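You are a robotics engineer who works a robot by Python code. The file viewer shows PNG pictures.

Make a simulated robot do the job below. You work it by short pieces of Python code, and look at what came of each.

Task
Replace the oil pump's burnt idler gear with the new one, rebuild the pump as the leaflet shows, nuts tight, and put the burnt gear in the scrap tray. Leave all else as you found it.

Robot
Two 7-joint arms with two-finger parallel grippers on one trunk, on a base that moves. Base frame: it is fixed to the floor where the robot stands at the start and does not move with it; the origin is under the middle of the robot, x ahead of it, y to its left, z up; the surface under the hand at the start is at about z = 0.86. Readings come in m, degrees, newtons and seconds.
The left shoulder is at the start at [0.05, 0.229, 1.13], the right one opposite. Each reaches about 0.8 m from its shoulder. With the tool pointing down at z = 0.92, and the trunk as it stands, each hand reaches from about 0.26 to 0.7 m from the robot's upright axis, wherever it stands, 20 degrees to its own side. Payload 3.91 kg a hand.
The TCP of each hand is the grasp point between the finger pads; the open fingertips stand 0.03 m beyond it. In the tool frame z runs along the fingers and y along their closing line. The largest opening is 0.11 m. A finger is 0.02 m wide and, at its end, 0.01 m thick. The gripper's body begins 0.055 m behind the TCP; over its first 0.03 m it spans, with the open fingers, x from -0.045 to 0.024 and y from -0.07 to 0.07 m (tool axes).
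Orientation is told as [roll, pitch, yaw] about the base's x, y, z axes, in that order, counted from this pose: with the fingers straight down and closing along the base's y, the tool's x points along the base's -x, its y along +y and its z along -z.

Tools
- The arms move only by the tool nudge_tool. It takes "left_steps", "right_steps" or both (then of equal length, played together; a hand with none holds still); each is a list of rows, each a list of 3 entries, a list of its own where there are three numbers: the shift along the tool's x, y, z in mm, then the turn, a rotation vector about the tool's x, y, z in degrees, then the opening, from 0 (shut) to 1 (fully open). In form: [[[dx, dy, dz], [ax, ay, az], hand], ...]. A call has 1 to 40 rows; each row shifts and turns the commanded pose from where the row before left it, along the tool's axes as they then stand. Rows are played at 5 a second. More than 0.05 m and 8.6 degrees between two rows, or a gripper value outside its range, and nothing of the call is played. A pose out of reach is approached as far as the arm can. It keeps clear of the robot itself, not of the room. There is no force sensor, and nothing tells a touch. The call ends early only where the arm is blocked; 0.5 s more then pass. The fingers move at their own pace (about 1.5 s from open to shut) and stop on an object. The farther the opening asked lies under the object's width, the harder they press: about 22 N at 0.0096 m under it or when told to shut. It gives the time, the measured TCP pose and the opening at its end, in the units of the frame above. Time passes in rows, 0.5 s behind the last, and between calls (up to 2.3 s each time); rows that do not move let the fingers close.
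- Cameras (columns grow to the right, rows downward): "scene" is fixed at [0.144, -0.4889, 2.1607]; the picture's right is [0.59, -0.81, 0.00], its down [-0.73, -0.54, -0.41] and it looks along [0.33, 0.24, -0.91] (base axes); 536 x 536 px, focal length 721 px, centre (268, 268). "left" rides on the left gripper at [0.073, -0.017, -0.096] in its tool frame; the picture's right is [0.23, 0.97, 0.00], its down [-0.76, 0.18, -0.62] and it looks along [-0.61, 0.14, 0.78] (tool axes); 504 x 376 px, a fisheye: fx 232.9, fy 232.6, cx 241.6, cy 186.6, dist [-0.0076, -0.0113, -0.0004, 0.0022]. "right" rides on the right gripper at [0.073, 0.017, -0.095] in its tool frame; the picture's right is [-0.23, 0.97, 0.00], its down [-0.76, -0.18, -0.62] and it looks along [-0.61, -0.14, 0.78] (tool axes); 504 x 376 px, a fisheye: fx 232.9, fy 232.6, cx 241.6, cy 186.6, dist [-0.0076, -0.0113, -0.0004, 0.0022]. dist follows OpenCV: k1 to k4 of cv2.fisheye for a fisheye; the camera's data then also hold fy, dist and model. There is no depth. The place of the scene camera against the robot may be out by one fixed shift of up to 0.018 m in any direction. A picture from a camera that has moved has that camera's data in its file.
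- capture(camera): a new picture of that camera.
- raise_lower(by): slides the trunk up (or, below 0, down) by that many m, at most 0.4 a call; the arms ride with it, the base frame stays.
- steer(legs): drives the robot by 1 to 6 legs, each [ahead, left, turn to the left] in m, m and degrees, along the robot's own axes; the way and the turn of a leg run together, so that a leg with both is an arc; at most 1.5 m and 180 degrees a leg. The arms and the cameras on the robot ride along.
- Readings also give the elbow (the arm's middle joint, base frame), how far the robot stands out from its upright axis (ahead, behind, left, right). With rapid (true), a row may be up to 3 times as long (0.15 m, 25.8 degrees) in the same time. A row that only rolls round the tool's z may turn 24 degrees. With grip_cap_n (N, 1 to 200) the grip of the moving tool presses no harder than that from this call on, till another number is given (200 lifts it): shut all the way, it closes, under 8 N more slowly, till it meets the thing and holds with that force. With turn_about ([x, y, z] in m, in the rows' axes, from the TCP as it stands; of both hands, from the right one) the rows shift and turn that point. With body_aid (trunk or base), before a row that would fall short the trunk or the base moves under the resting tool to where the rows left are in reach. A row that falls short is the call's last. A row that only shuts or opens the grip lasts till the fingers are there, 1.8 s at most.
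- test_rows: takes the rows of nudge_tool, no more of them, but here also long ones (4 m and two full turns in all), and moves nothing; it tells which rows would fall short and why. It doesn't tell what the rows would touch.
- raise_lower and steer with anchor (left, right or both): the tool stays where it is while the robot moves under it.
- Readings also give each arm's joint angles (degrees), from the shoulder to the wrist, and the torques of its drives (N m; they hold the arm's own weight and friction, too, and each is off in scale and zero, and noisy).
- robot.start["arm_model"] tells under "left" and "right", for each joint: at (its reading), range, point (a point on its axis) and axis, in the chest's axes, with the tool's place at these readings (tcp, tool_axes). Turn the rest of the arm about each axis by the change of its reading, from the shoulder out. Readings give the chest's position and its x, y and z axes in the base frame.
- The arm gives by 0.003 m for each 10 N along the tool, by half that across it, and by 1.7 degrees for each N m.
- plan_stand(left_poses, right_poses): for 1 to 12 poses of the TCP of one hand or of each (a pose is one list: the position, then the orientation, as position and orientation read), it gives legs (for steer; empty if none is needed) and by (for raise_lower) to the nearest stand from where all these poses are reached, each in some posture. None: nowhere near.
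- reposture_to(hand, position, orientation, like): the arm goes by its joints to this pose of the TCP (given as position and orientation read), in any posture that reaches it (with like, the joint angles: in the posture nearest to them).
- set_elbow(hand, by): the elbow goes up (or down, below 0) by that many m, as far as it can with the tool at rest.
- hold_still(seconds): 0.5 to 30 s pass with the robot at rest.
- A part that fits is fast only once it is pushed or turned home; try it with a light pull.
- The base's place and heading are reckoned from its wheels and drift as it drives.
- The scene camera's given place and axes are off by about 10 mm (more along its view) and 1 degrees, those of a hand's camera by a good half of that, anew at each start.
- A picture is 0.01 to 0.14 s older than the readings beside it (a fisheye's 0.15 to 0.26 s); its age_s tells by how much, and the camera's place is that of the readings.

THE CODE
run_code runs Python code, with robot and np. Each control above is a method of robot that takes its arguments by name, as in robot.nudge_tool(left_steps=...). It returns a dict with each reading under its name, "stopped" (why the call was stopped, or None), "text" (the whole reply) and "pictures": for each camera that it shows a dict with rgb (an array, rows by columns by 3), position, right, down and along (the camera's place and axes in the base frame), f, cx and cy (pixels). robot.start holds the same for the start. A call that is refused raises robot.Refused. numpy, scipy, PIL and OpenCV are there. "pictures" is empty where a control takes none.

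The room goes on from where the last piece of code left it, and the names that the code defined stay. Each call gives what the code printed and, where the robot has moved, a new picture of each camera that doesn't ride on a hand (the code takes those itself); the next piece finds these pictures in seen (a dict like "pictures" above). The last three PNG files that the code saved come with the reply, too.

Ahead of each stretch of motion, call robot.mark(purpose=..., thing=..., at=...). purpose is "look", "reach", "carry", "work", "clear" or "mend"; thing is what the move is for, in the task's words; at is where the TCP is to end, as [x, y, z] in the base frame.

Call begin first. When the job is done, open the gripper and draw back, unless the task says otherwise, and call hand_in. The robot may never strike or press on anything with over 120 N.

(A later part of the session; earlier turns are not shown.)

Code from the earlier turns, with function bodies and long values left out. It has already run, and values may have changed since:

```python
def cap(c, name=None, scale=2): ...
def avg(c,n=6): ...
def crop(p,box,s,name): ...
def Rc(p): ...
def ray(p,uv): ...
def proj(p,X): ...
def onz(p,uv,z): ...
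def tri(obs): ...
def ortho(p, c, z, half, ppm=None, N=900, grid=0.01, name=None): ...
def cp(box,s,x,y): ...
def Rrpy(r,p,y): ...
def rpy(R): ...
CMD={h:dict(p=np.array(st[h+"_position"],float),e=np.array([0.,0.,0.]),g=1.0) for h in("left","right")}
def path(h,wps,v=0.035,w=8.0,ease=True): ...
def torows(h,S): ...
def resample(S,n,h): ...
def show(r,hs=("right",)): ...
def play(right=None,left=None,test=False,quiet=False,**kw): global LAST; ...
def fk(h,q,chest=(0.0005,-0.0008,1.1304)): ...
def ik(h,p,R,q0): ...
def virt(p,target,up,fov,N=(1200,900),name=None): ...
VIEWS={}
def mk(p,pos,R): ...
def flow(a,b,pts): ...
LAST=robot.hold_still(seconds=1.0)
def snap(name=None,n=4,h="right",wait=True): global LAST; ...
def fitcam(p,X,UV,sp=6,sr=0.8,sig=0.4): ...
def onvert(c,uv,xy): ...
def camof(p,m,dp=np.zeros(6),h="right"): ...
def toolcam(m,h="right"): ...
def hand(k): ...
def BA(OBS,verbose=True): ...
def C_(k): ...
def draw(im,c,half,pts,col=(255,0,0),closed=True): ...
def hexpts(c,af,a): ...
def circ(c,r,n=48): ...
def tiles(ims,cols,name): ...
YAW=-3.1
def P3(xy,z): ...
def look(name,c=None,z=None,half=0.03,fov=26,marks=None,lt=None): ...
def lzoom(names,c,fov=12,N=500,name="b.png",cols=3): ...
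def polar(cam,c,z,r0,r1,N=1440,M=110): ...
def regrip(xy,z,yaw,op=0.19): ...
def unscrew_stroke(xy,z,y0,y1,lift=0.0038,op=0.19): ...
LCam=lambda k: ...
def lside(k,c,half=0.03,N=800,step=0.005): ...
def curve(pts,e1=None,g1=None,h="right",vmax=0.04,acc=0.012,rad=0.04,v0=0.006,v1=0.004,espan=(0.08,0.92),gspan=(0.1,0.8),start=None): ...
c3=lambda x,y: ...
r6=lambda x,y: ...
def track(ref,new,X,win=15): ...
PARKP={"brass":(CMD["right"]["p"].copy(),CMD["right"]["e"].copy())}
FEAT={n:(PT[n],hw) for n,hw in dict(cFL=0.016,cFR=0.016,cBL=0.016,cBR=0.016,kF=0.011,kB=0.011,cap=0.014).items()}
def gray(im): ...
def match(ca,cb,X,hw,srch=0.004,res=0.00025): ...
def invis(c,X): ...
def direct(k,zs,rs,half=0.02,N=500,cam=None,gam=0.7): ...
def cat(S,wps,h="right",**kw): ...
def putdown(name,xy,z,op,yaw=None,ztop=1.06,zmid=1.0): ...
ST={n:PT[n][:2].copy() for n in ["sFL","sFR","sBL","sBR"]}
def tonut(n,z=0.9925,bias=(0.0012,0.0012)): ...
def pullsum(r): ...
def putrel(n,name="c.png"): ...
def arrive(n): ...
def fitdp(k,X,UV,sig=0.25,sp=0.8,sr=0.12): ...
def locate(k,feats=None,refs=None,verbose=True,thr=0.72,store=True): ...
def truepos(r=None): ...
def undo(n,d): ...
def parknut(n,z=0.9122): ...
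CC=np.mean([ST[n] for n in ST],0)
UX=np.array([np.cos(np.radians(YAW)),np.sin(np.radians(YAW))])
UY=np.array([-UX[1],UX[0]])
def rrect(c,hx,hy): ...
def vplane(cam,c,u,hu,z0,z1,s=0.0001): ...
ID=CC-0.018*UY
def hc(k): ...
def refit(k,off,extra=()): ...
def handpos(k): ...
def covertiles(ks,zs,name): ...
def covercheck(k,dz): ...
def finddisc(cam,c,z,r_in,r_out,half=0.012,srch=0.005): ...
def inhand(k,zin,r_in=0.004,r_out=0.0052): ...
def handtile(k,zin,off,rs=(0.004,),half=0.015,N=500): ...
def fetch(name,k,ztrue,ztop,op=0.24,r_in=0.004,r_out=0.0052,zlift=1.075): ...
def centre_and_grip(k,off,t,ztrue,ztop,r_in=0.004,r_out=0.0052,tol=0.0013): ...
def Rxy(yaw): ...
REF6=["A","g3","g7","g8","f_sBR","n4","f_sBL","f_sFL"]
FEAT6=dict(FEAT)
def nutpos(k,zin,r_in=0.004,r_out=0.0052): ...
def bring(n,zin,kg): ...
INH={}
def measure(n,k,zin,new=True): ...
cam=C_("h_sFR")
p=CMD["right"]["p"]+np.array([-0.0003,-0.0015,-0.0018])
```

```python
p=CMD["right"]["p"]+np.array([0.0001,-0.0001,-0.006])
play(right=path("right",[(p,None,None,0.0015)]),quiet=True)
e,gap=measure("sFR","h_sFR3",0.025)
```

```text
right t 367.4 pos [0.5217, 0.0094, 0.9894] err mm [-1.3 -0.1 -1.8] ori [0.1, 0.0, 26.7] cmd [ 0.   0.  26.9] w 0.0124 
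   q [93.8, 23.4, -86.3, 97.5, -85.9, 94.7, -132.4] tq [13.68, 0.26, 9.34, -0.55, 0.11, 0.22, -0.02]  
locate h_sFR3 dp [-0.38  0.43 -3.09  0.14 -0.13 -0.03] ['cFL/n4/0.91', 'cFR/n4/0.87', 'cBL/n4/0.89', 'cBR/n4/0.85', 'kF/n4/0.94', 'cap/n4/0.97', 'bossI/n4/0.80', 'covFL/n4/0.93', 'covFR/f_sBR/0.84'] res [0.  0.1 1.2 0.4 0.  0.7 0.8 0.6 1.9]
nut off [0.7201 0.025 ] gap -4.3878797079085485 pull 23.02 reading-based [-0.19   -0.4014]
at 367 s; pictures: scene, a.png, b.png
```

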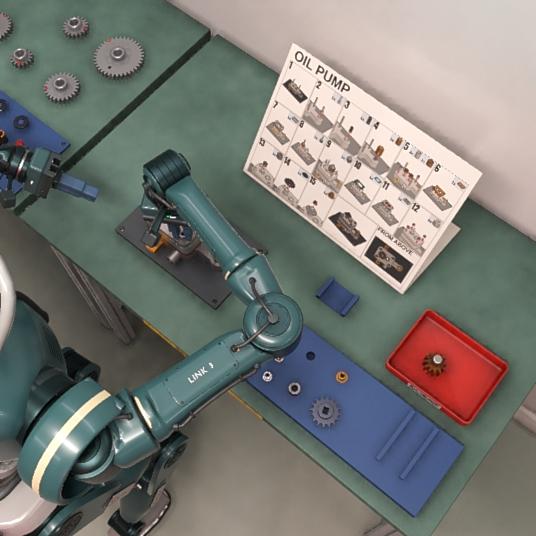

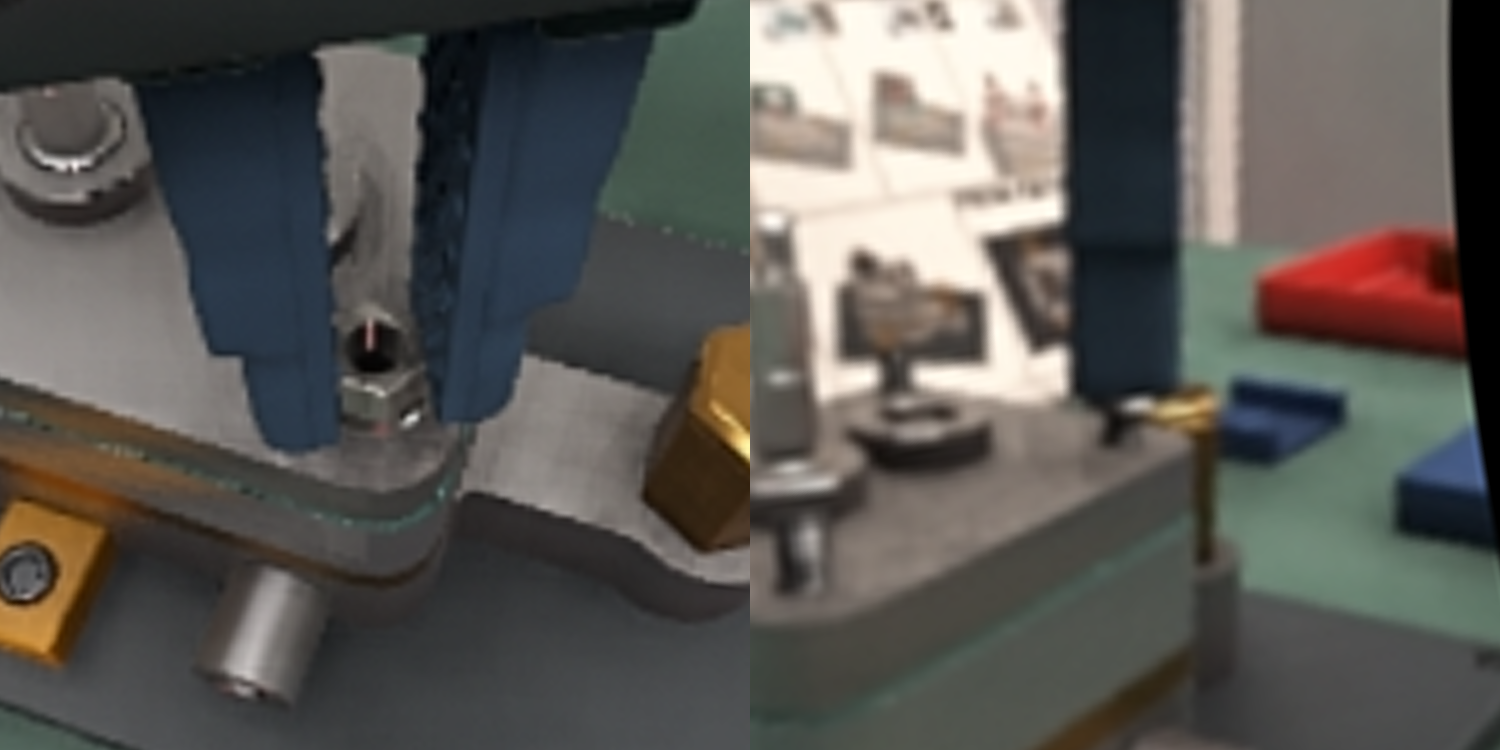

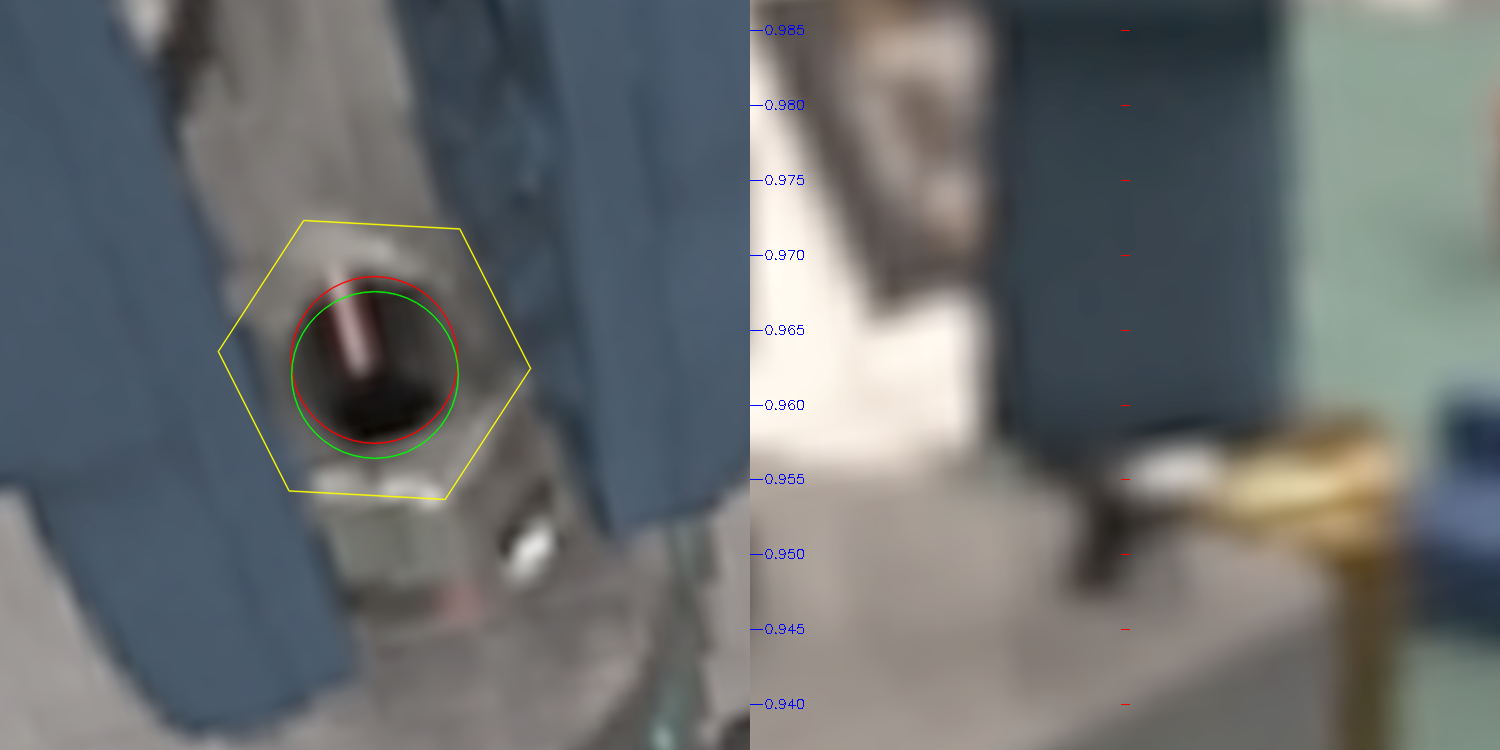

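```python
p=CMD["right"]["p"]+np.array([-0.0002,0,-0.0025])
play(right=path("right",[(p,None,None,0.0013)]),quiet=True)
e,gap=measure("sFR","h_sFR4",0.025)
```

```text
right t 368.4 pos [0.5218, 0.0078, 0.9873] err mm [-1.  -1.7 -1.4] ori [0.1, -0.2, 26.8] cmd [ 0.   0.  26.9] w 0.0124 
   q [93.6, 23.6, -86.4, 97.8, -86.2, 94.4, -132.3] tq [12.99, 0.39, 8.67, -0.48, 0.34, 0.61, -0.02]  
locate h_sFR4 dp [-0.13  0.04 -2.68  0.39 -0.22  0.12] ['cFL/A/0.84', 'cFR/n4/0.86', 'cBR/n4/0.84', 'kF/n4/0.94', 'cap/n4/0.97', 'covFL/n4/0.91', 'covFR/f_sBR/0.80'] res [0.2 0.1 0.  0.3 0.7 0.5 1.1]
nut off [ 0.7729 -0.356 ] gap -6.482323389641498 pull 21.66 reading-based [-0.09   -2.0014]
at 368 s; pictures: scene, a.png, b.png
```

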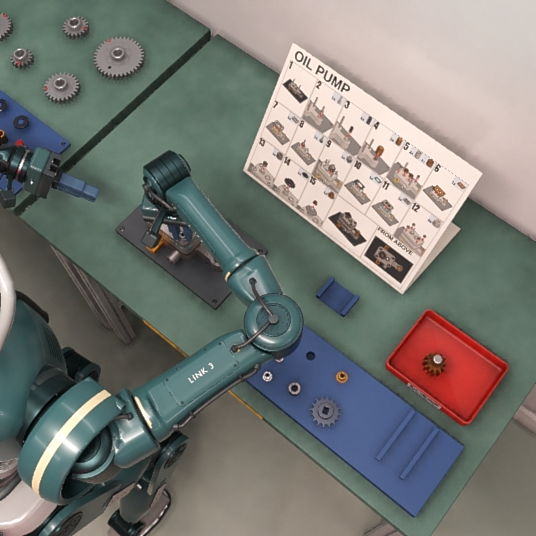

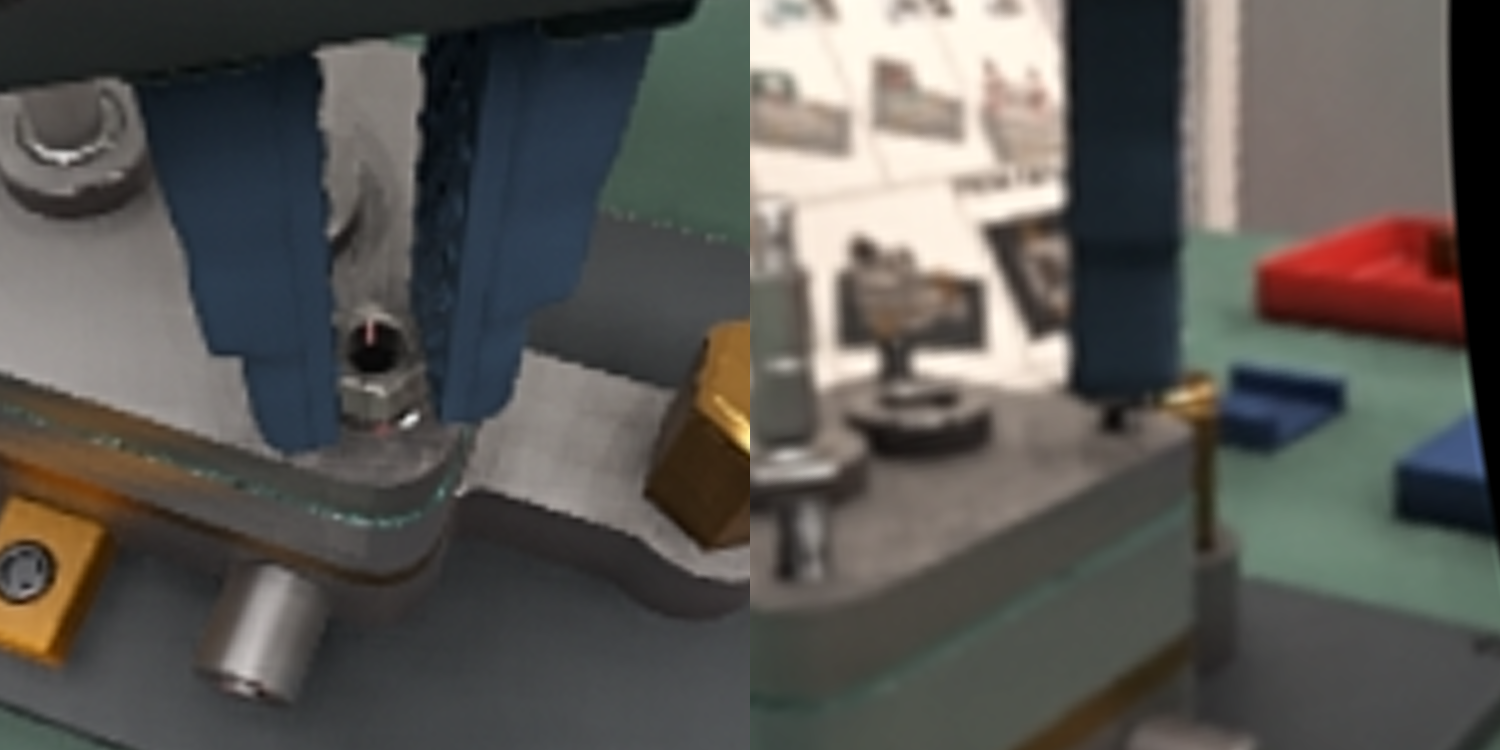

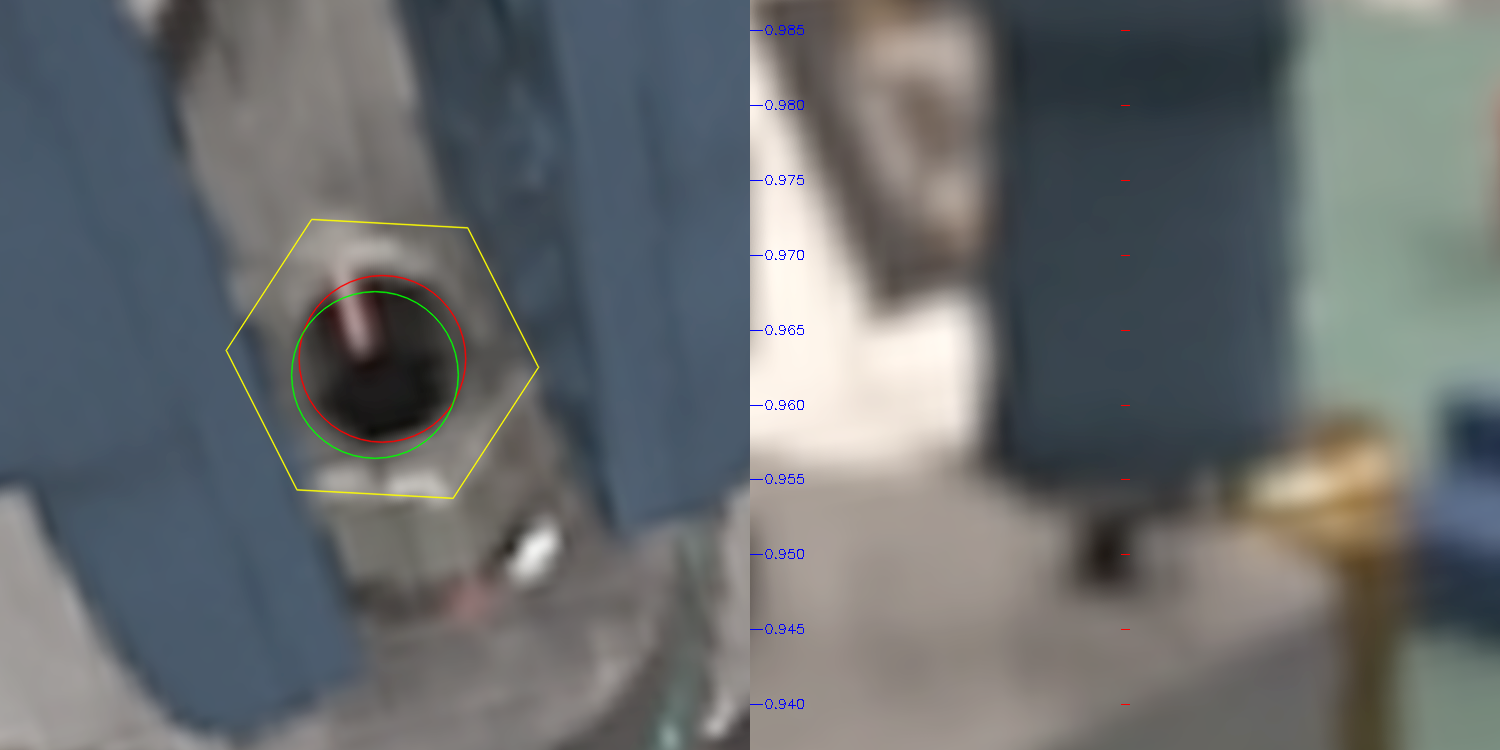

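```python
off=INH["sFR"][1]
rows=[[[0,0,0],[0,0,300/13],0.0]]*13
try:
    r=robot.test_rows(right_steps=rows,turn_about=[-off[0],off[1],0.0]); print(r["text"])
except Exception as ex: print("ERR",ex)
```

```text
every row is in reach
at 368 s; pictures: scene
```

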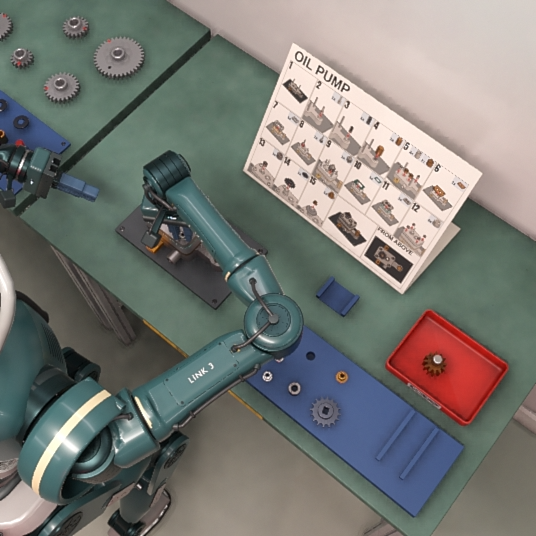

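```python
def turn_about(off,dyaw,dz=0.0):
    """clockwise stroke about the held nut's axis (off in the hand's yaw frame)"""
    global LAST
    n=int(np.ceil(abs(dyaw)/23.5)); rows=([[[0,0,-dz*1000],[0,0,0],0.0]] if dz else [])+[[[0,0,0],[0,0,-dyaw/n],0.0]]*n
    r=robot.nudge_tool(right_steps=rows,turn_about=[float(-off[0]),float(off[1]),0.0]); LAST=r
    c=CMD["right"]; y=c["e"][2]; ctr=c["p"][:2]+Rxy(y)@off
    CMD["right"]=dict(p=P3(ctr-Rxy(y+dyaw)@off,c["p"][2]+dz),e=np.array([0,0,y+dyaw]),g=0.0)
    if r["stopped"]: print(r["text"])
    show(r); return r
robot.mark(purpose="work",thing="cover nut",at=list(P3(ST["sFR"],0.9815)))
try:
    r=turn_about(INH["sFR"][1],-300,-0.0008); print(pullsum(r))
    cam,lc=look("t_sFR1")
except robot.Refused as ex: print("refused",ex)
```

```text
right t 371.6 pos [0.5235, 0.0096, 0.9852] err mm [-0.6  1.2 -2.7] ori [-0.7, -0.2, 87.1] cmd [   0.     0.  -273.1] w 0.0124 
   q [103.1, 23.4, -97.9, 98.3, -79.2, 85.3, 166.5] tq [12.71, 0.3, 9.02, 0.91, 1.55, 1.12, 0.05]  
21.73
right t 372.1 pos [0.5235, 0.0095, 0.9852] err mm [-0.6  1.1 -2.7] ori [-0.7, -0.3, 87.1] cmd [   0.     0.  -273.1] w 0.0124 
   q [103.1, 23.5, -97.9, 98.3, -79.2, 85.3, 166.5] tq [13.02, 0.1, 8.92, 0.84, 1.54, 1.18, -0.02]
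at 372 s; pictures: scene, a.png
```

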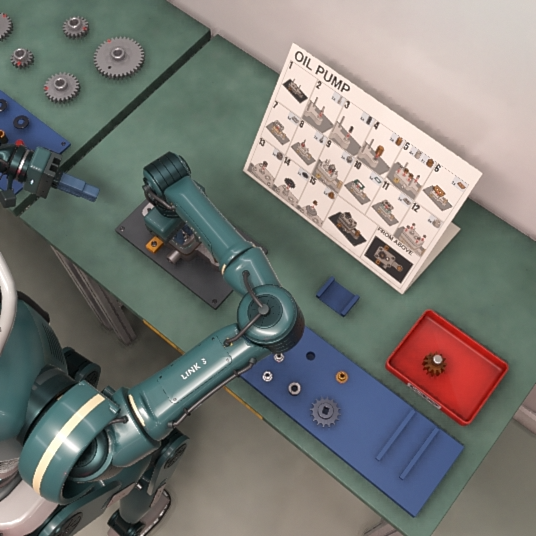

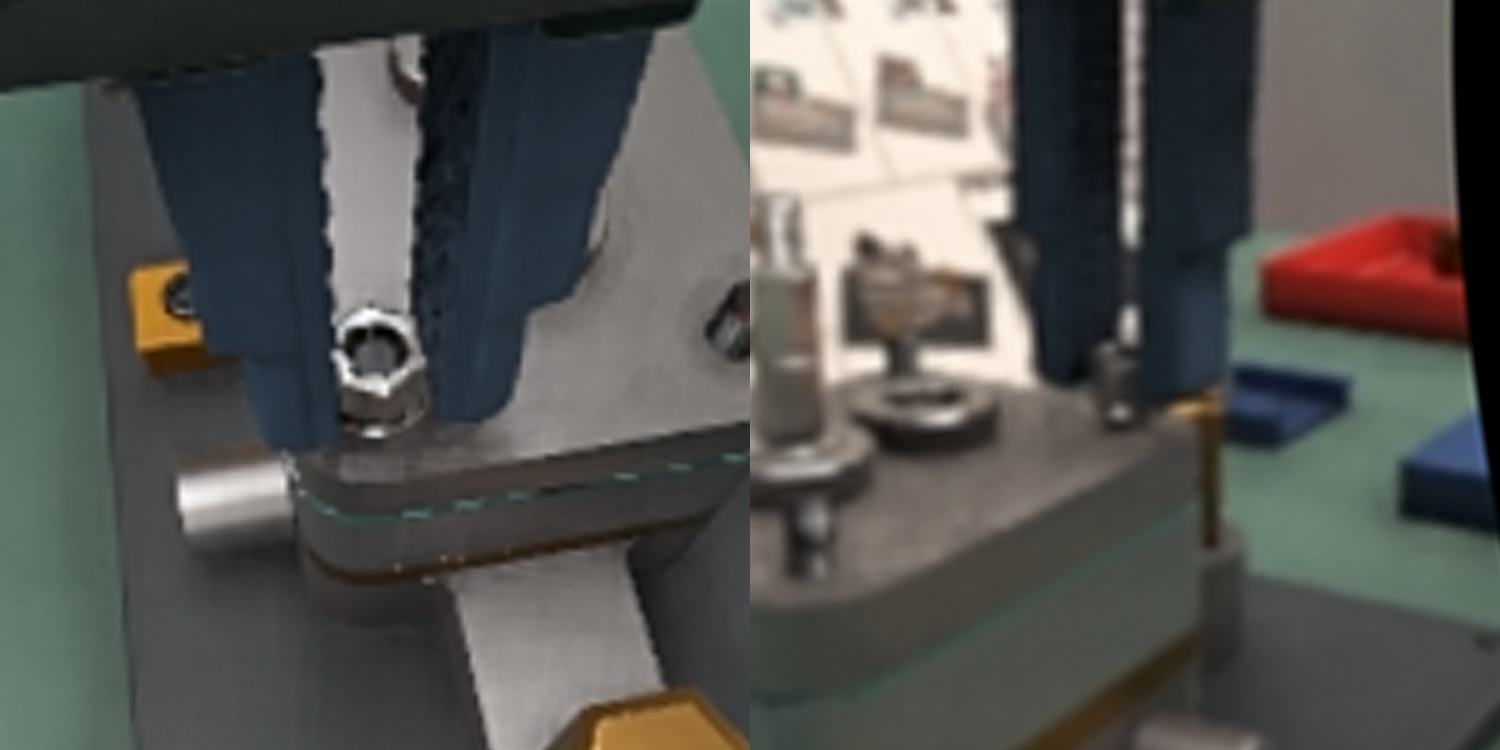

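```python
off=INH["sFR"][1]; wrong=np.array([-off[0],off[1]])
p0=VIEWS["h_sFR4"]["cmd_p"]; ctr=p0[:2]+Rxy(26.9)@wrong
pn=P3(ctr-Rxy(-273.1)@wrong,p0[2]-0.0008); print(p0,pn,CMD["right"])
CMD["right"]["p"]=pn; VIEWS["t_sFR1"]["cmd_p"]=pn.copy()
def turn_about(off,dyaw,dz=0.0):
    """stroke about the held nut's axis (off in tool axes)"""
    global LAST
    n=int(np.ceil(abs(dyaw)/23.5)); rows=([[[0,0,-dz*1000],[0,0,0],0.0]] if dz else [])+[[[0,0,0],[0,0,-dyaw/n],0.0]]*n
    r=robot.nudge_tool(right_steps=rows,turn_about=[float(off[0]),float(off[1]),0.0]); LAST=r
    c=CMD["right"]; y=c["e"][2]; ctr=c["p"][:2]+Rxy(y)@off
    CMD["right"]=dict(p=P3(ctr-Rxy(y+dyaw)@off,c["p"][2]+dz),e=np.array([0,0,y+dyaw]),g=0.0)
    if r["stopped"]: print(r["text"])
    show(r); return r
show(LAST)
print([ (j["range"]) for j in robot.start["arm_model"]["right"]["joints"]] if isinstance(robot.start["arm_model"]["right"],dict) and "joints" in robot.start["arm_model"]["right"] else robot.start["arm_model"]["right"])
print(inhand("t_sFR1",0.025), inhand("h_sFR4",0.025), inhand("h_sFR3",0.025))
a=VIEWS["Lh_sFR4"]["rgb"].astype(int); b=VIEWS["Lt_sFR1"]["rgb"].astype(int)
tiles([a.astype(np.uint8),b.astype(np.uint8),np.clip(np.abs(a-b)*5,0,255).astype(np.uint8)],3,"a.png")
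tiles([lside("h_sFR4",P3(ST["sFR"],0.962),0.025,750),lside("t_sFR1",P3(ST["sFR"],0.962),0.025,750)],2,"b.png")
```

```text
[0.5228 0.0095 0.9887] [0.5213 0.0102 0.9879] {'p': array([0.5241, 0.0084, 0.9879]), 'e': array([   0. ,    0. , -273.1]), 'g': 0.0}
right t 372.1 pos [0.5235, 0.0095, 0.9852] err mm [ 2.2 -0.7 -2.7] ori [-0.7, -0.3, 87.1] cmd [   0.     0.  -273.1] w 0.0124 
   q [103.1, 23.5, -97.9, 98.3, -79.2, 85.3, 166.5] tq [13.02, 0.1, 8.92, 0.84, 1.54, 1.18, -0.02]  
{'at': [94.11, 39.9, -73.28, 80.25, -90.12, 109.61, -139.2], 'range': [[-66.0, 170.0], [-23.0, 147.0], [-147.0, 147.0], [2.0, 144.0], [-164.0, 164.0], [-115.0, 115.0], [-172.0, 172.0]], 'point': [[0.05, -0.1646, 0.0], [0.05, -0.229, 0.0], [0.1212, -0.2887, 0.0051], [0.299, -0.4132, 0.0237], [0.3806, -0.3692, 0.0559], [0.5261, -0.2436, 0.1243], [0.5261, -0.2436, 0.0693]], 'axis': [[0.0, -1.0, 0.0], [0.0717, 0.0, -0.9974], [0.7652, -0.6415, 0.055], [-0.2528, -0.2207, 0.942], [0.7131, 0.6155, 0.3356], [-0.6534, 0.757, -0.0001], [0.0001, -0.0001, -1.0]], 'slides': [False, False, False, False, False, False, False], 'tcp': [0.5261, -0.2437, -0.0657], 'tool_axes': [[-1.0, 0.0, -0.0001], [0.0, 1.0, -0.0001], [0.0001, -0.0001, -1.0]]}
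(array([0.0003, 0.0013]), np.float32(6.00777)) (array([0.0016, 0.0005]), np.float32(3.637546)) (array([0.0015, 0.0006]), np.float32(3.450013))
at 372 s; pictures: a.png, b.png
```

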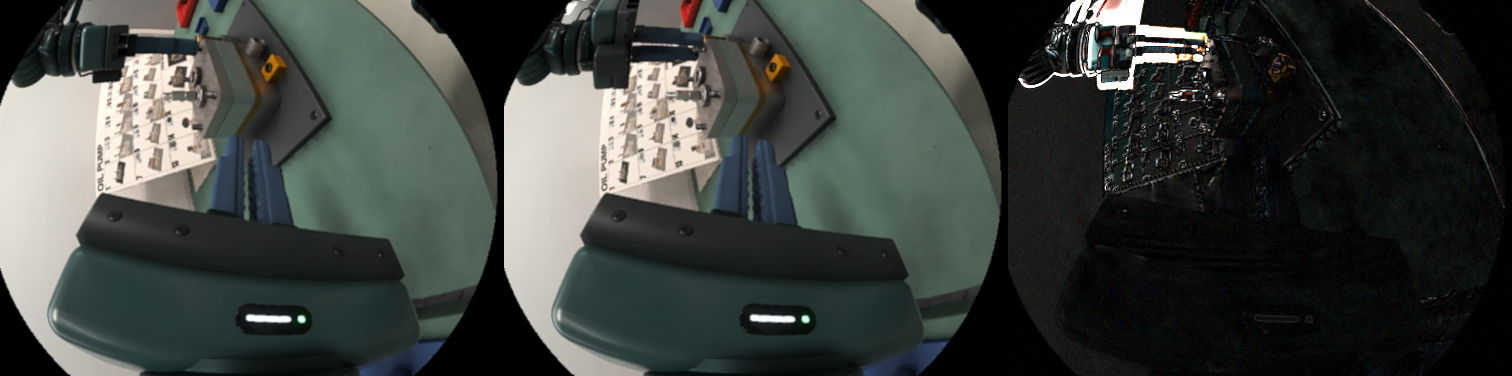

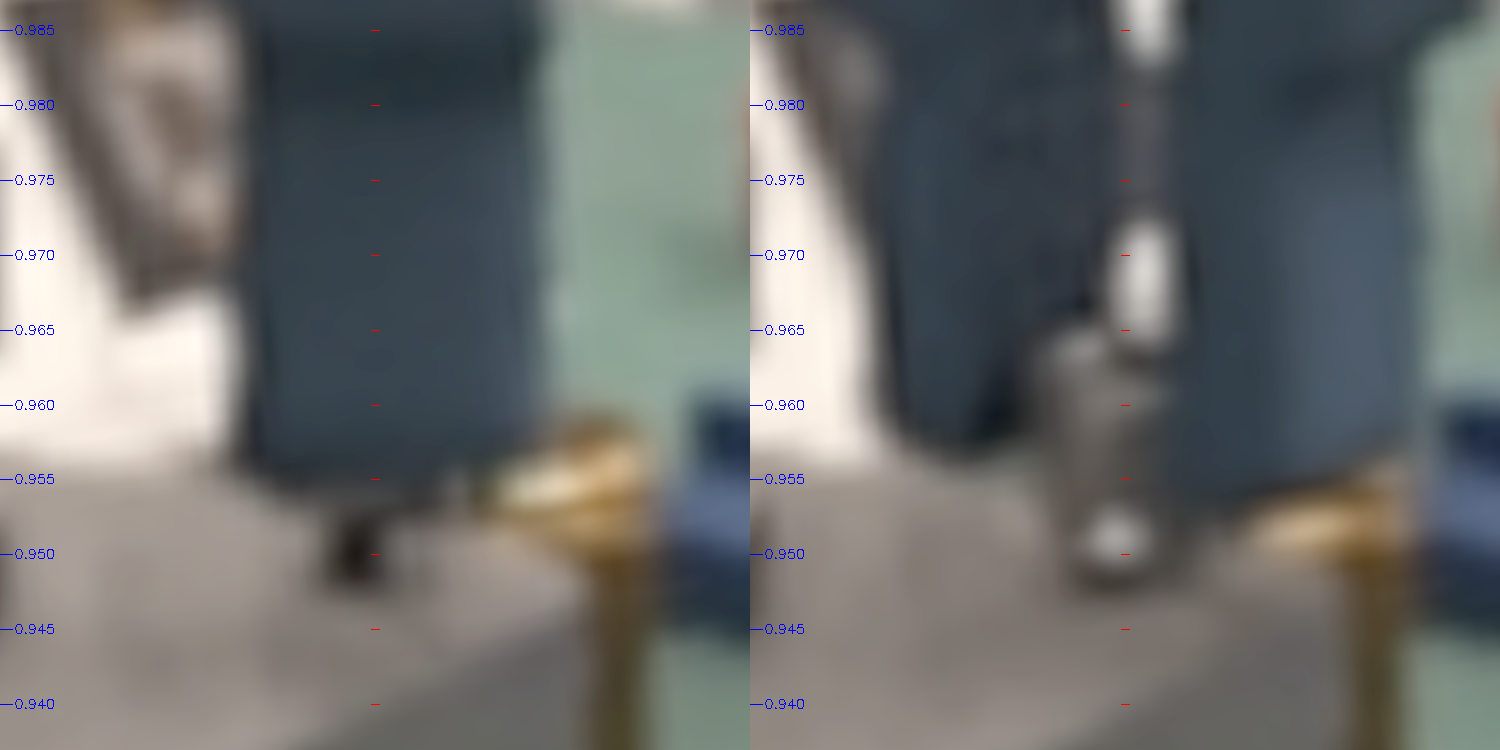

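```python
Y0,Y1=YAW+30,YAW-270
def regrip(xy,z,op=0.19,dz=-0.0006,y0=None):
    y0=Y0 if y0 is None else y0
    return path("right",[(None,None,op),(P3(xy,z),None,op),(None,(0,0,y0),op),(None,None,0.0),(P3(xy,z+dz),None,0.0)])
def stroke(xy,z,y1=None,op=0.19,dz=-0.0006):
    S=cat(regrip(xy,z,op,dz),[(None,(0,0,Y1 if y1 is None else y1),0.0)])
    r=play(right=S); print("   pull",pullsum(r)); return r
xy=ST["sFR"]+np.array([0.0005,-0.0001])
for z in (0.9877,0.9867):
    r=stroke(xy,z)
    if r["stopped"]: break
cam,lc=look("t_sFR3")
print(inhand("t_sFR3",0.025))
tiles([lside("t_sFR1",P3(ST["sFR"],0.962),0.025,750),lside("t_sFR3",P3(ST["sFR"],0.962),0.025,750)],2,"b.png")
```

```text
right t 379.6 pos [0.5237, 0.0094, 0.9853] err mm [-0.3 -1.  -1.8] ori [-0.3, -0.2, 86.9] cmd [   0.     0.  -273.1] w 0.0124 
   q [102.0, 23.3, -96.7, 97.6, -79.6, 86.5, 166.5] tq [12.71, 0.79, 7.46, -0.87, 0.2, 0.43, 0.02]  
   pull 20.17
right t 386.9 pos [0.5227, 0.0093, 0.9841] err mm [-1.3 -1.1 -2. ] ori [-0.2, -0.1, 86.8] cmd [   0.     0.  -273.1] w 0.0124 
   q [101.2, 23.4, -96.5, 97.8, -80.3, 86.5, 166.8] tq [13.68, 0.86, 8.86, -0.92, 0.29, 0.46, 0.02]  
   pull 22.54
right t 387.4 pos [0.5227, 0.0093, 0.9841] err mm [-1.3 -1.1 -2. ] ori [-0.2, -0.1, 86.8] cmd [   0.     0.  -273.1] w 0.0124 
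   q [101.2, 23.4, -96.5, 97.8, -80.3, 86.5, 166.8] tq [13.3, 0.78, 9.0, -1.11, 0.25, 0.51, -0.02]  
(array([0.0003, 0.0018]), np.float32(6.999645))
at 387 s; pictures: scene, a.png, b.png
```

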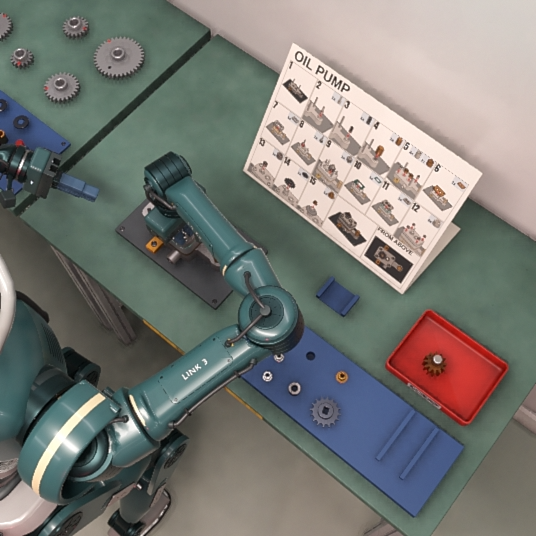

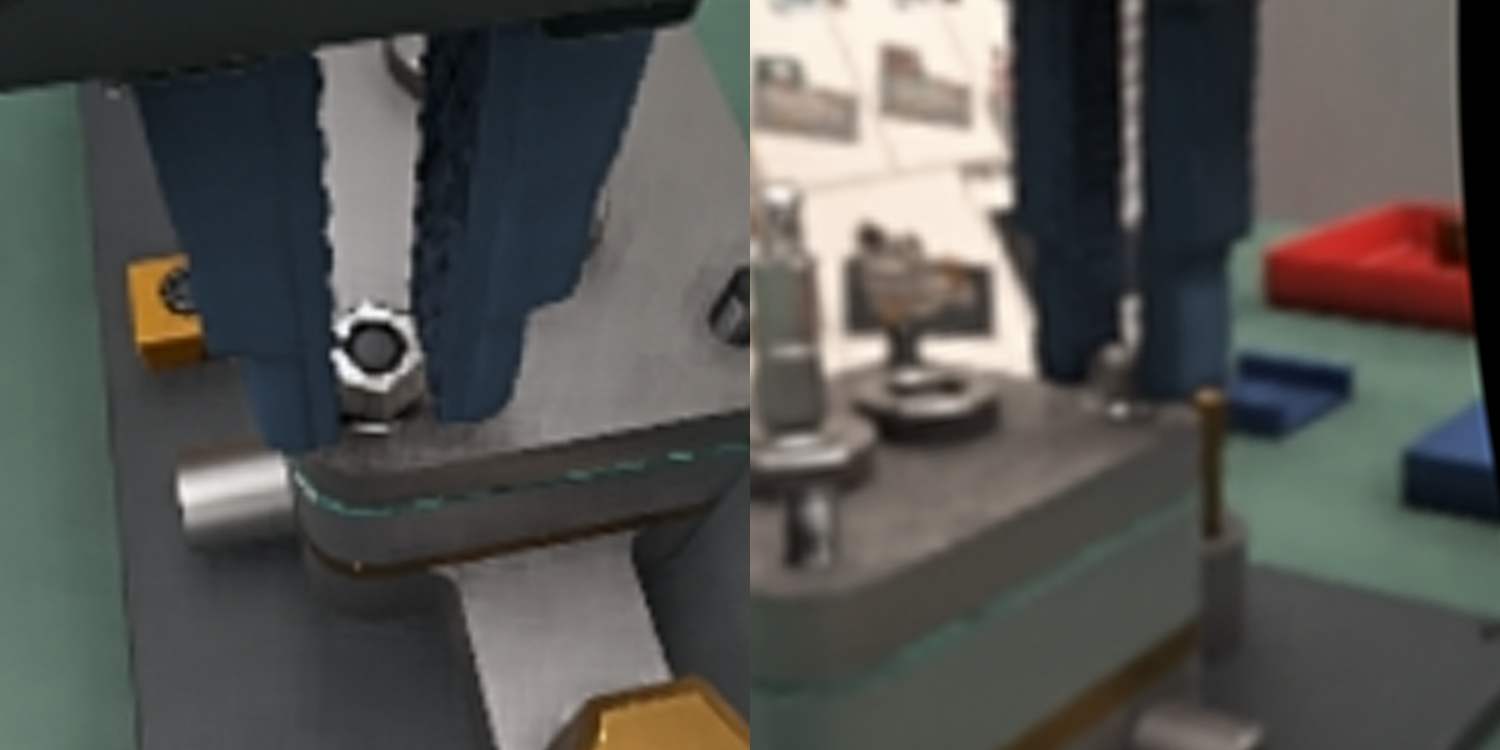

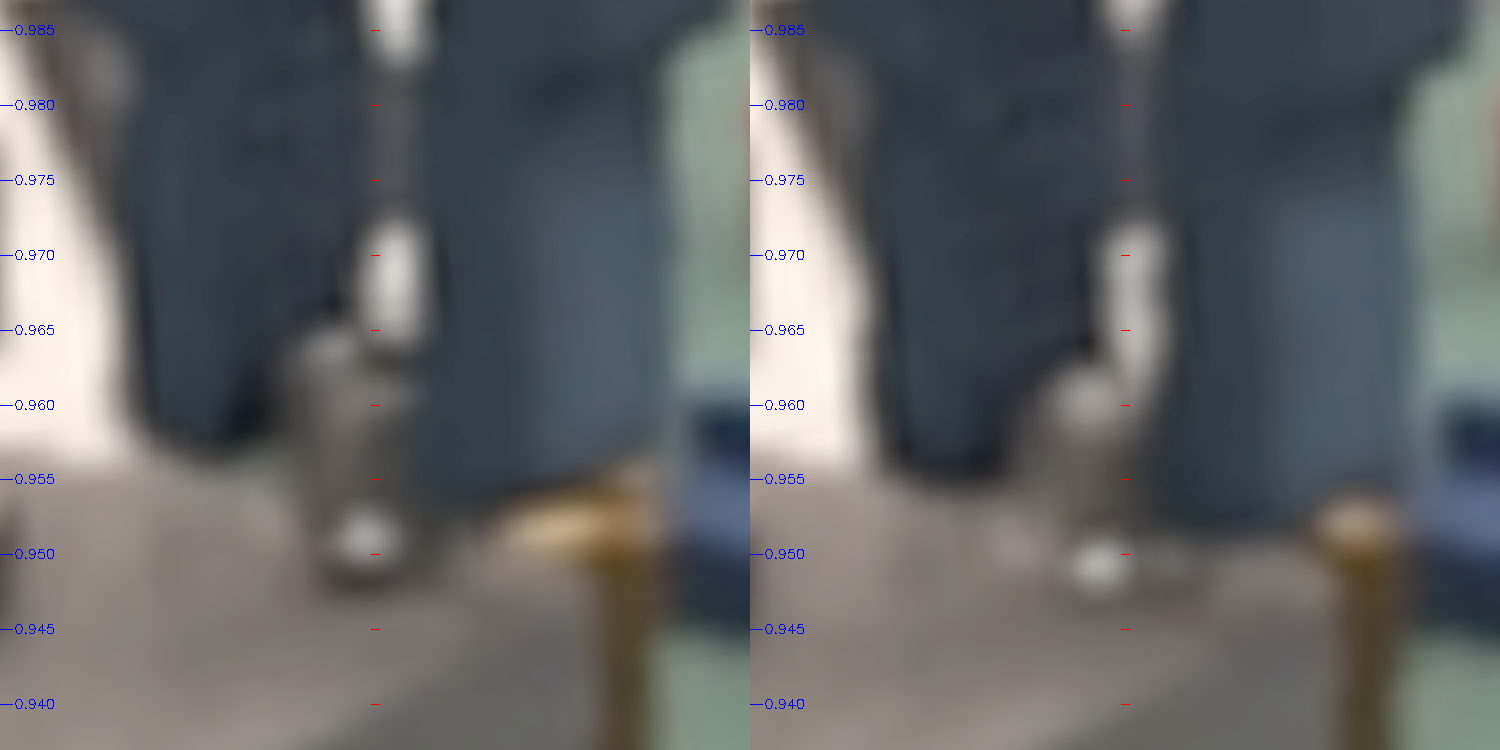

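```python
def state7(r):
    lag=(r["right_orientation"][2]-CMD["right"]["e"][2]+180)%360-180
    return r["right_joint torques"][6],r["right_gripper_width"],lag
def creep(step=47,y1=None,w0=0.0124,tqlim=0.2,tot=0):
    y1=Y1 if y1 is None else y1
    while CMD["right"]["e"][2]>y1+0.1:
        y=max(y1,CMD["right"]["e"][2]-step); tot+=CMD["right"]["e"][2]-y
        r=play(right=path("right",[(None,(0,0,y),0.0)]),quiet=True); t,w,lag=state7(r)
        print("yaw %.1f total %.0f tq7 %.2f w %.4f lag %.1f pull %.1f z %.4f"%(y,tot,t,w,lag,pullsum(r),r["right_position"][2]))
        if r["stopped"] or abs(t)>tqlim or w>w0+0.0004: return True,tot
    return False,tot
r=stroke(xy,0.9856); t,w,lag=state7(r); print(t,w,lag)
if abs(t)<0.2 and w<0.0128:
    play(right=regrip(xy,0.9846),quiet=True); show(LAST)
    hit,tot=creep(tot=1200)
cam,lc=look("t_sFR5")
tiles([lside("t_sFR3",P3(ST["sFR"],0.962),0.025,750),lside("t_sFR5",P3(ST["sFR"],0.962),0.025,750)],2,"b.png")
```

```text
right t 394.8 pos [0.5241, 0.0099, 0.9819] err mm [ 0.1 -0.5 -3.1] ori [-0.1, -0.1, 86.9] cmd [   0.     0.  -273.1] w 0.0124 
   q [101.1, 23.2, -96.2, 97.5, -80.3, 86.9, 166.5] tq [14.59, 0.7, 10.41, -1.92, 0.0, 0.25, -0.08]  
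   pull 25.0
-0.08 0.0124 0.0
right t 399.1 pos [0.5221, 0.0084, 0.9828] err mm [-1.9 -2.  -1.2] ori [0.2, 0.0, 27.2] cmd [ 0.   0.  26.9] w 0.0124 
   q [93.5, 23.6, -87.3, 97.8, -86.2, 93.5, -132.8] tq [13.85, 0.94, 9.48, -1.97, -0.35, 0.23, 0.02]  
yaw -20.1 total 1247 tq7 0.07 w 0.0124 lag 0.0 pull 23.5 z 0.9809
yaw -67.1 total 1294 tq7 0.03 w 0.0124 lag 0.2 pull 20.6 z 0.9805
yaw -114.1 total 1341 tq7 0.04 w 0.0124 lag 0.2 pull 21.8 z 0.9813
yaw -161.1 total 1388 tq7 0.07 w 0.0124 lag 0.3 pull 21.2 z 0.9817
yaw -208.1 total 1435 tq7 0.07 w 0.0124 lag 0.1 pull 22.0 z 0.9814
yaw -255.1 total 1482 tq7 0.12 w 0.0125 lag 0.2 pull 22.1 z 0.9816
yaw -273.1 total 1500 tq7 0.12 w 0.0125 lag 0.2 pull 22.0 z 0.9815
right t 405.3 pos [0.5238, 0.0077, 0.9815] err mm [-0.2 -2.7 -2.5] ori [-0.1, -0.2, 86.8] cmd [   0.     0.  -273.1] w 0.0125 
   q [101.2, 23.5, -96.4, 97.7, -80.1, 86.5, 166.4] tq [13.57, 1.06, 8.94, -0.5, 0.24, 0.42, 0.08]
at 405 s; pictures: scene, a.png, b.png
```

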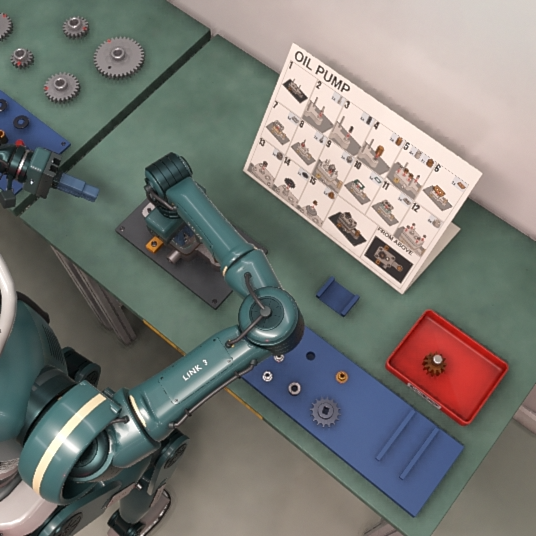

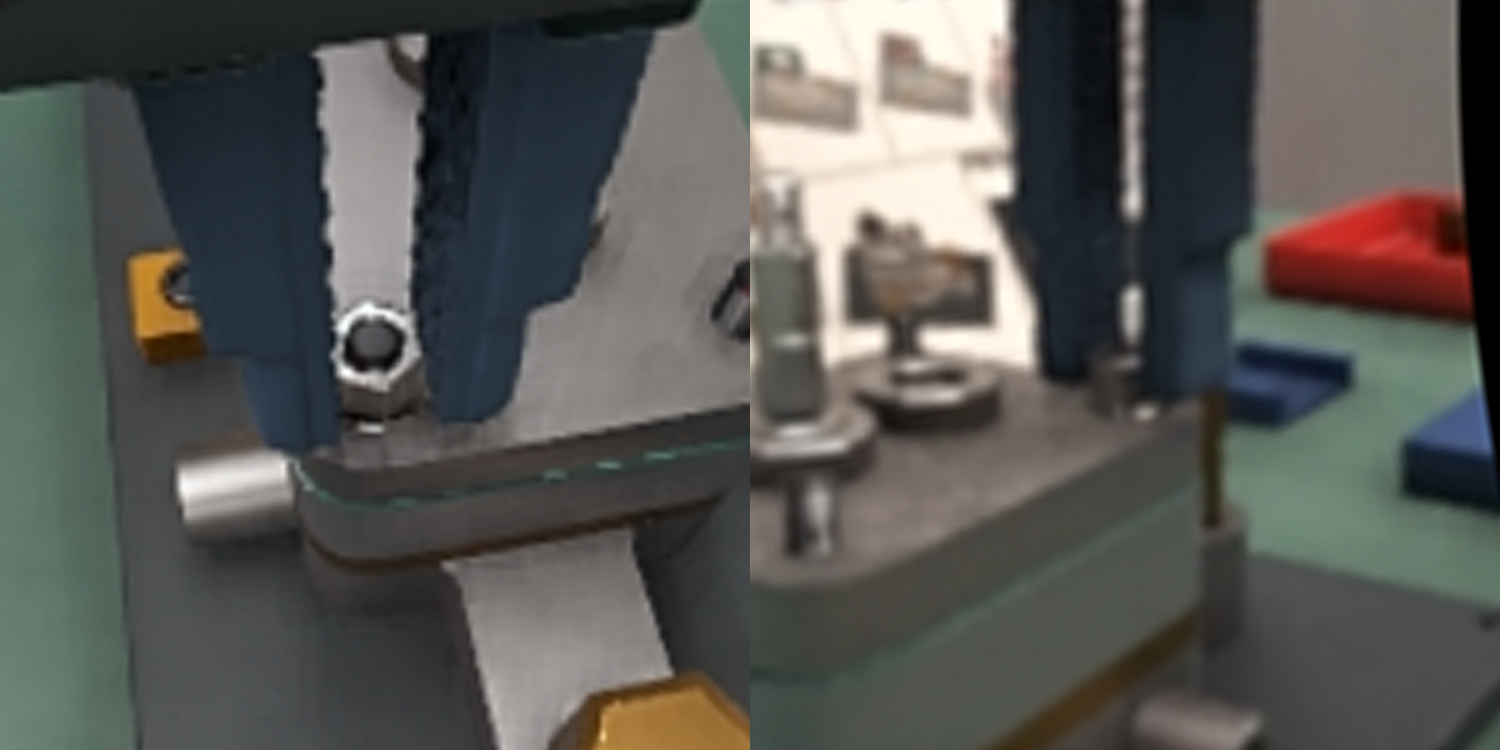

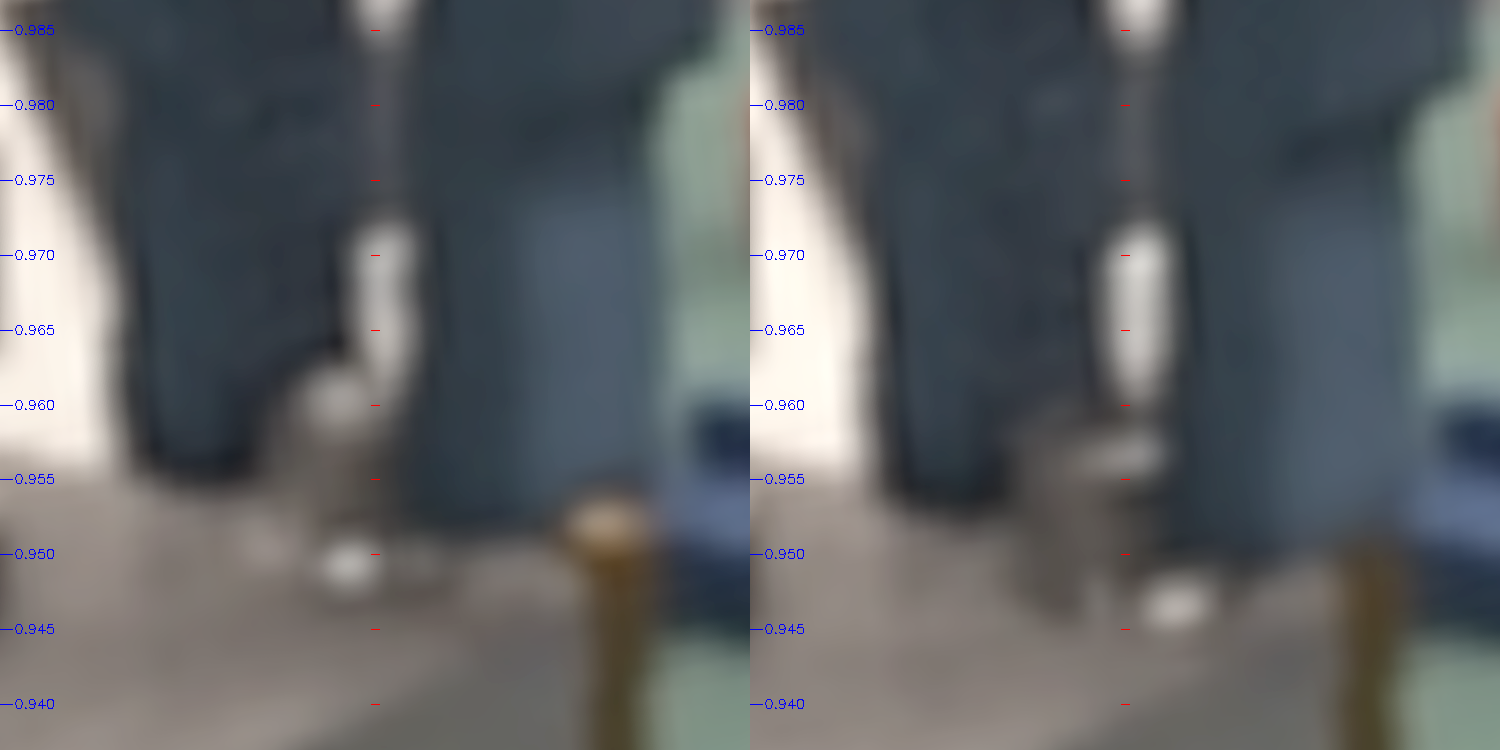

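```python
play(right=regrip(xy,0.9842,dz=-0.0002,y0=Y1+120),quiet=True); show(LAST)
hit,tot=creep(step=15,tot=1500,tqlim=0.25)
cam,lc=look("t_sFR6")
```

```text
right t 408.2 pos [0.5216, 0.0095, 0.9815] err mm [-2.4 -0.9 -2.5] ori [0.1, 0.1, -152.8] cmd [   0.     0.  -153.1] w 0.0124 
   q [97.1, 23.6, -91.3, 97.7, -83.3, 90.6, 46.9] tq [13.58, 1.54, 8.95, -1.8, -0.31, 0.46, 0.05]  
yaw -168.1 total 1515 tq7 0.11 w 0.0124 lag 0.6 pull 23.4 z 0.9815
yaw -183.1 total 1530 tq7 0.17 w 0.0125 lag 0.5 pull 23.4 z 0.9816
yaw -198.1 total 1545 tq7 0.18 w 0.0125 lag 0.4 pull 23.0 z 0.9815
yaw -213.1 total 1560 tq7 0.20 w 0.0131 lag 0.2 pull 24.1 z 0.9819
right t 411.5 pos [0.5225, 0.0106, 0.9819] err mm [-1.5  0.2 -2.1] ori [-0.4, -0.2, 146.9] cmd [   0.     0.  -213.1] w 0.0131 
   q [99.2, 23.5, -93.9, 97.6, -81.6, 88.3, 106.7] tq [13.63, 1.42, 8.39, -2.0, -0.11, 0.61, 0.06]
at 412 s; pictures: scene, a.png
```

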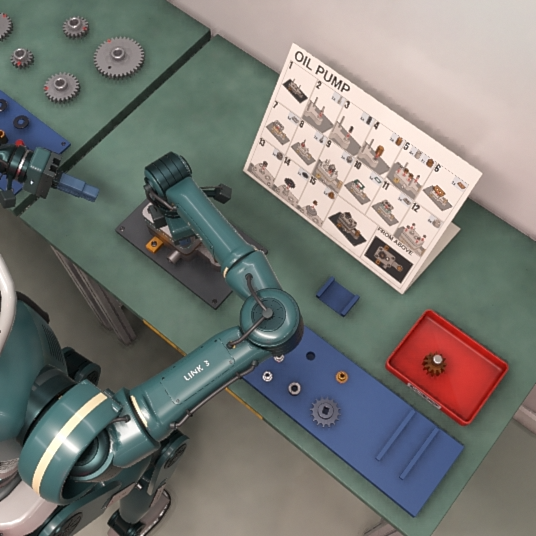

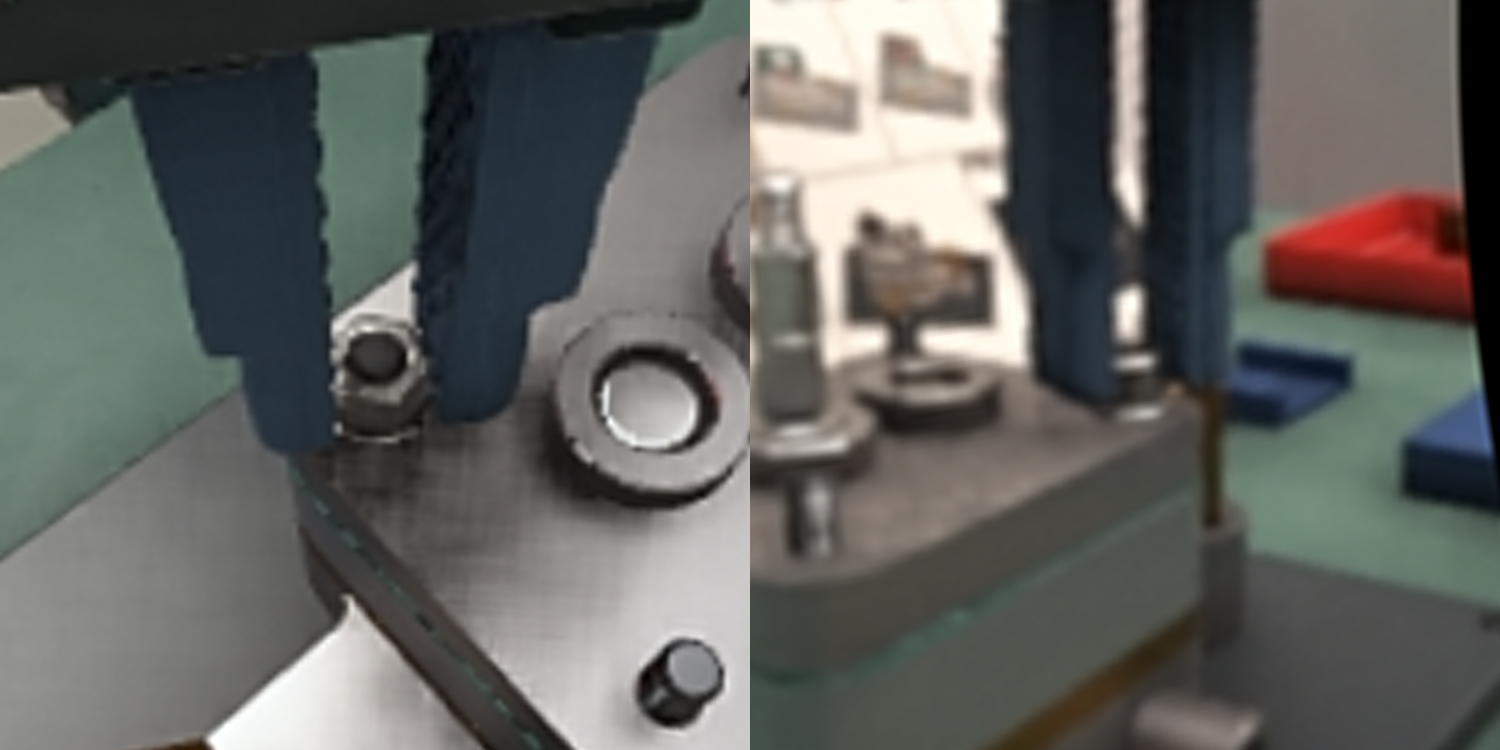

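```python
robot.mark(purpose="clear",thing="cover nut",at=list(P3(xy,1.03)))
play(right=path("right",[(None,None,0.19)]),quiet=True)
off,t=fetch("sBL","m_sBL",0.915,0.8913,op=0.24)
tiles([handtile("m_sBL",t[2]-0.8913,off,N=750),virt(hc("m_sBL"),CMD["right"]["p"]+np.array([0,0,-0.03]),(0,0,1),45,(750,750))],2,"a.png")
```

```text
right t 417.3 pos [0.4138, -0.2211, 0.9144] err mm [-1.2 -3.1 -3.6] ori [-0.2, -0.2, -123.1] cmd [   0.     0.  -123.1] w 0.0253 
   q [81.2, 73.9, -87.6, 130.8, -95.7, 87.1, 0.1] tq [7.68, 1.7, 8.05, 0.08, 0.08, 0.08, 0.01]  
true z 0.915 off [-1.25  1.25] 8.03828
at 417 s; pictures: scene, a.png
```

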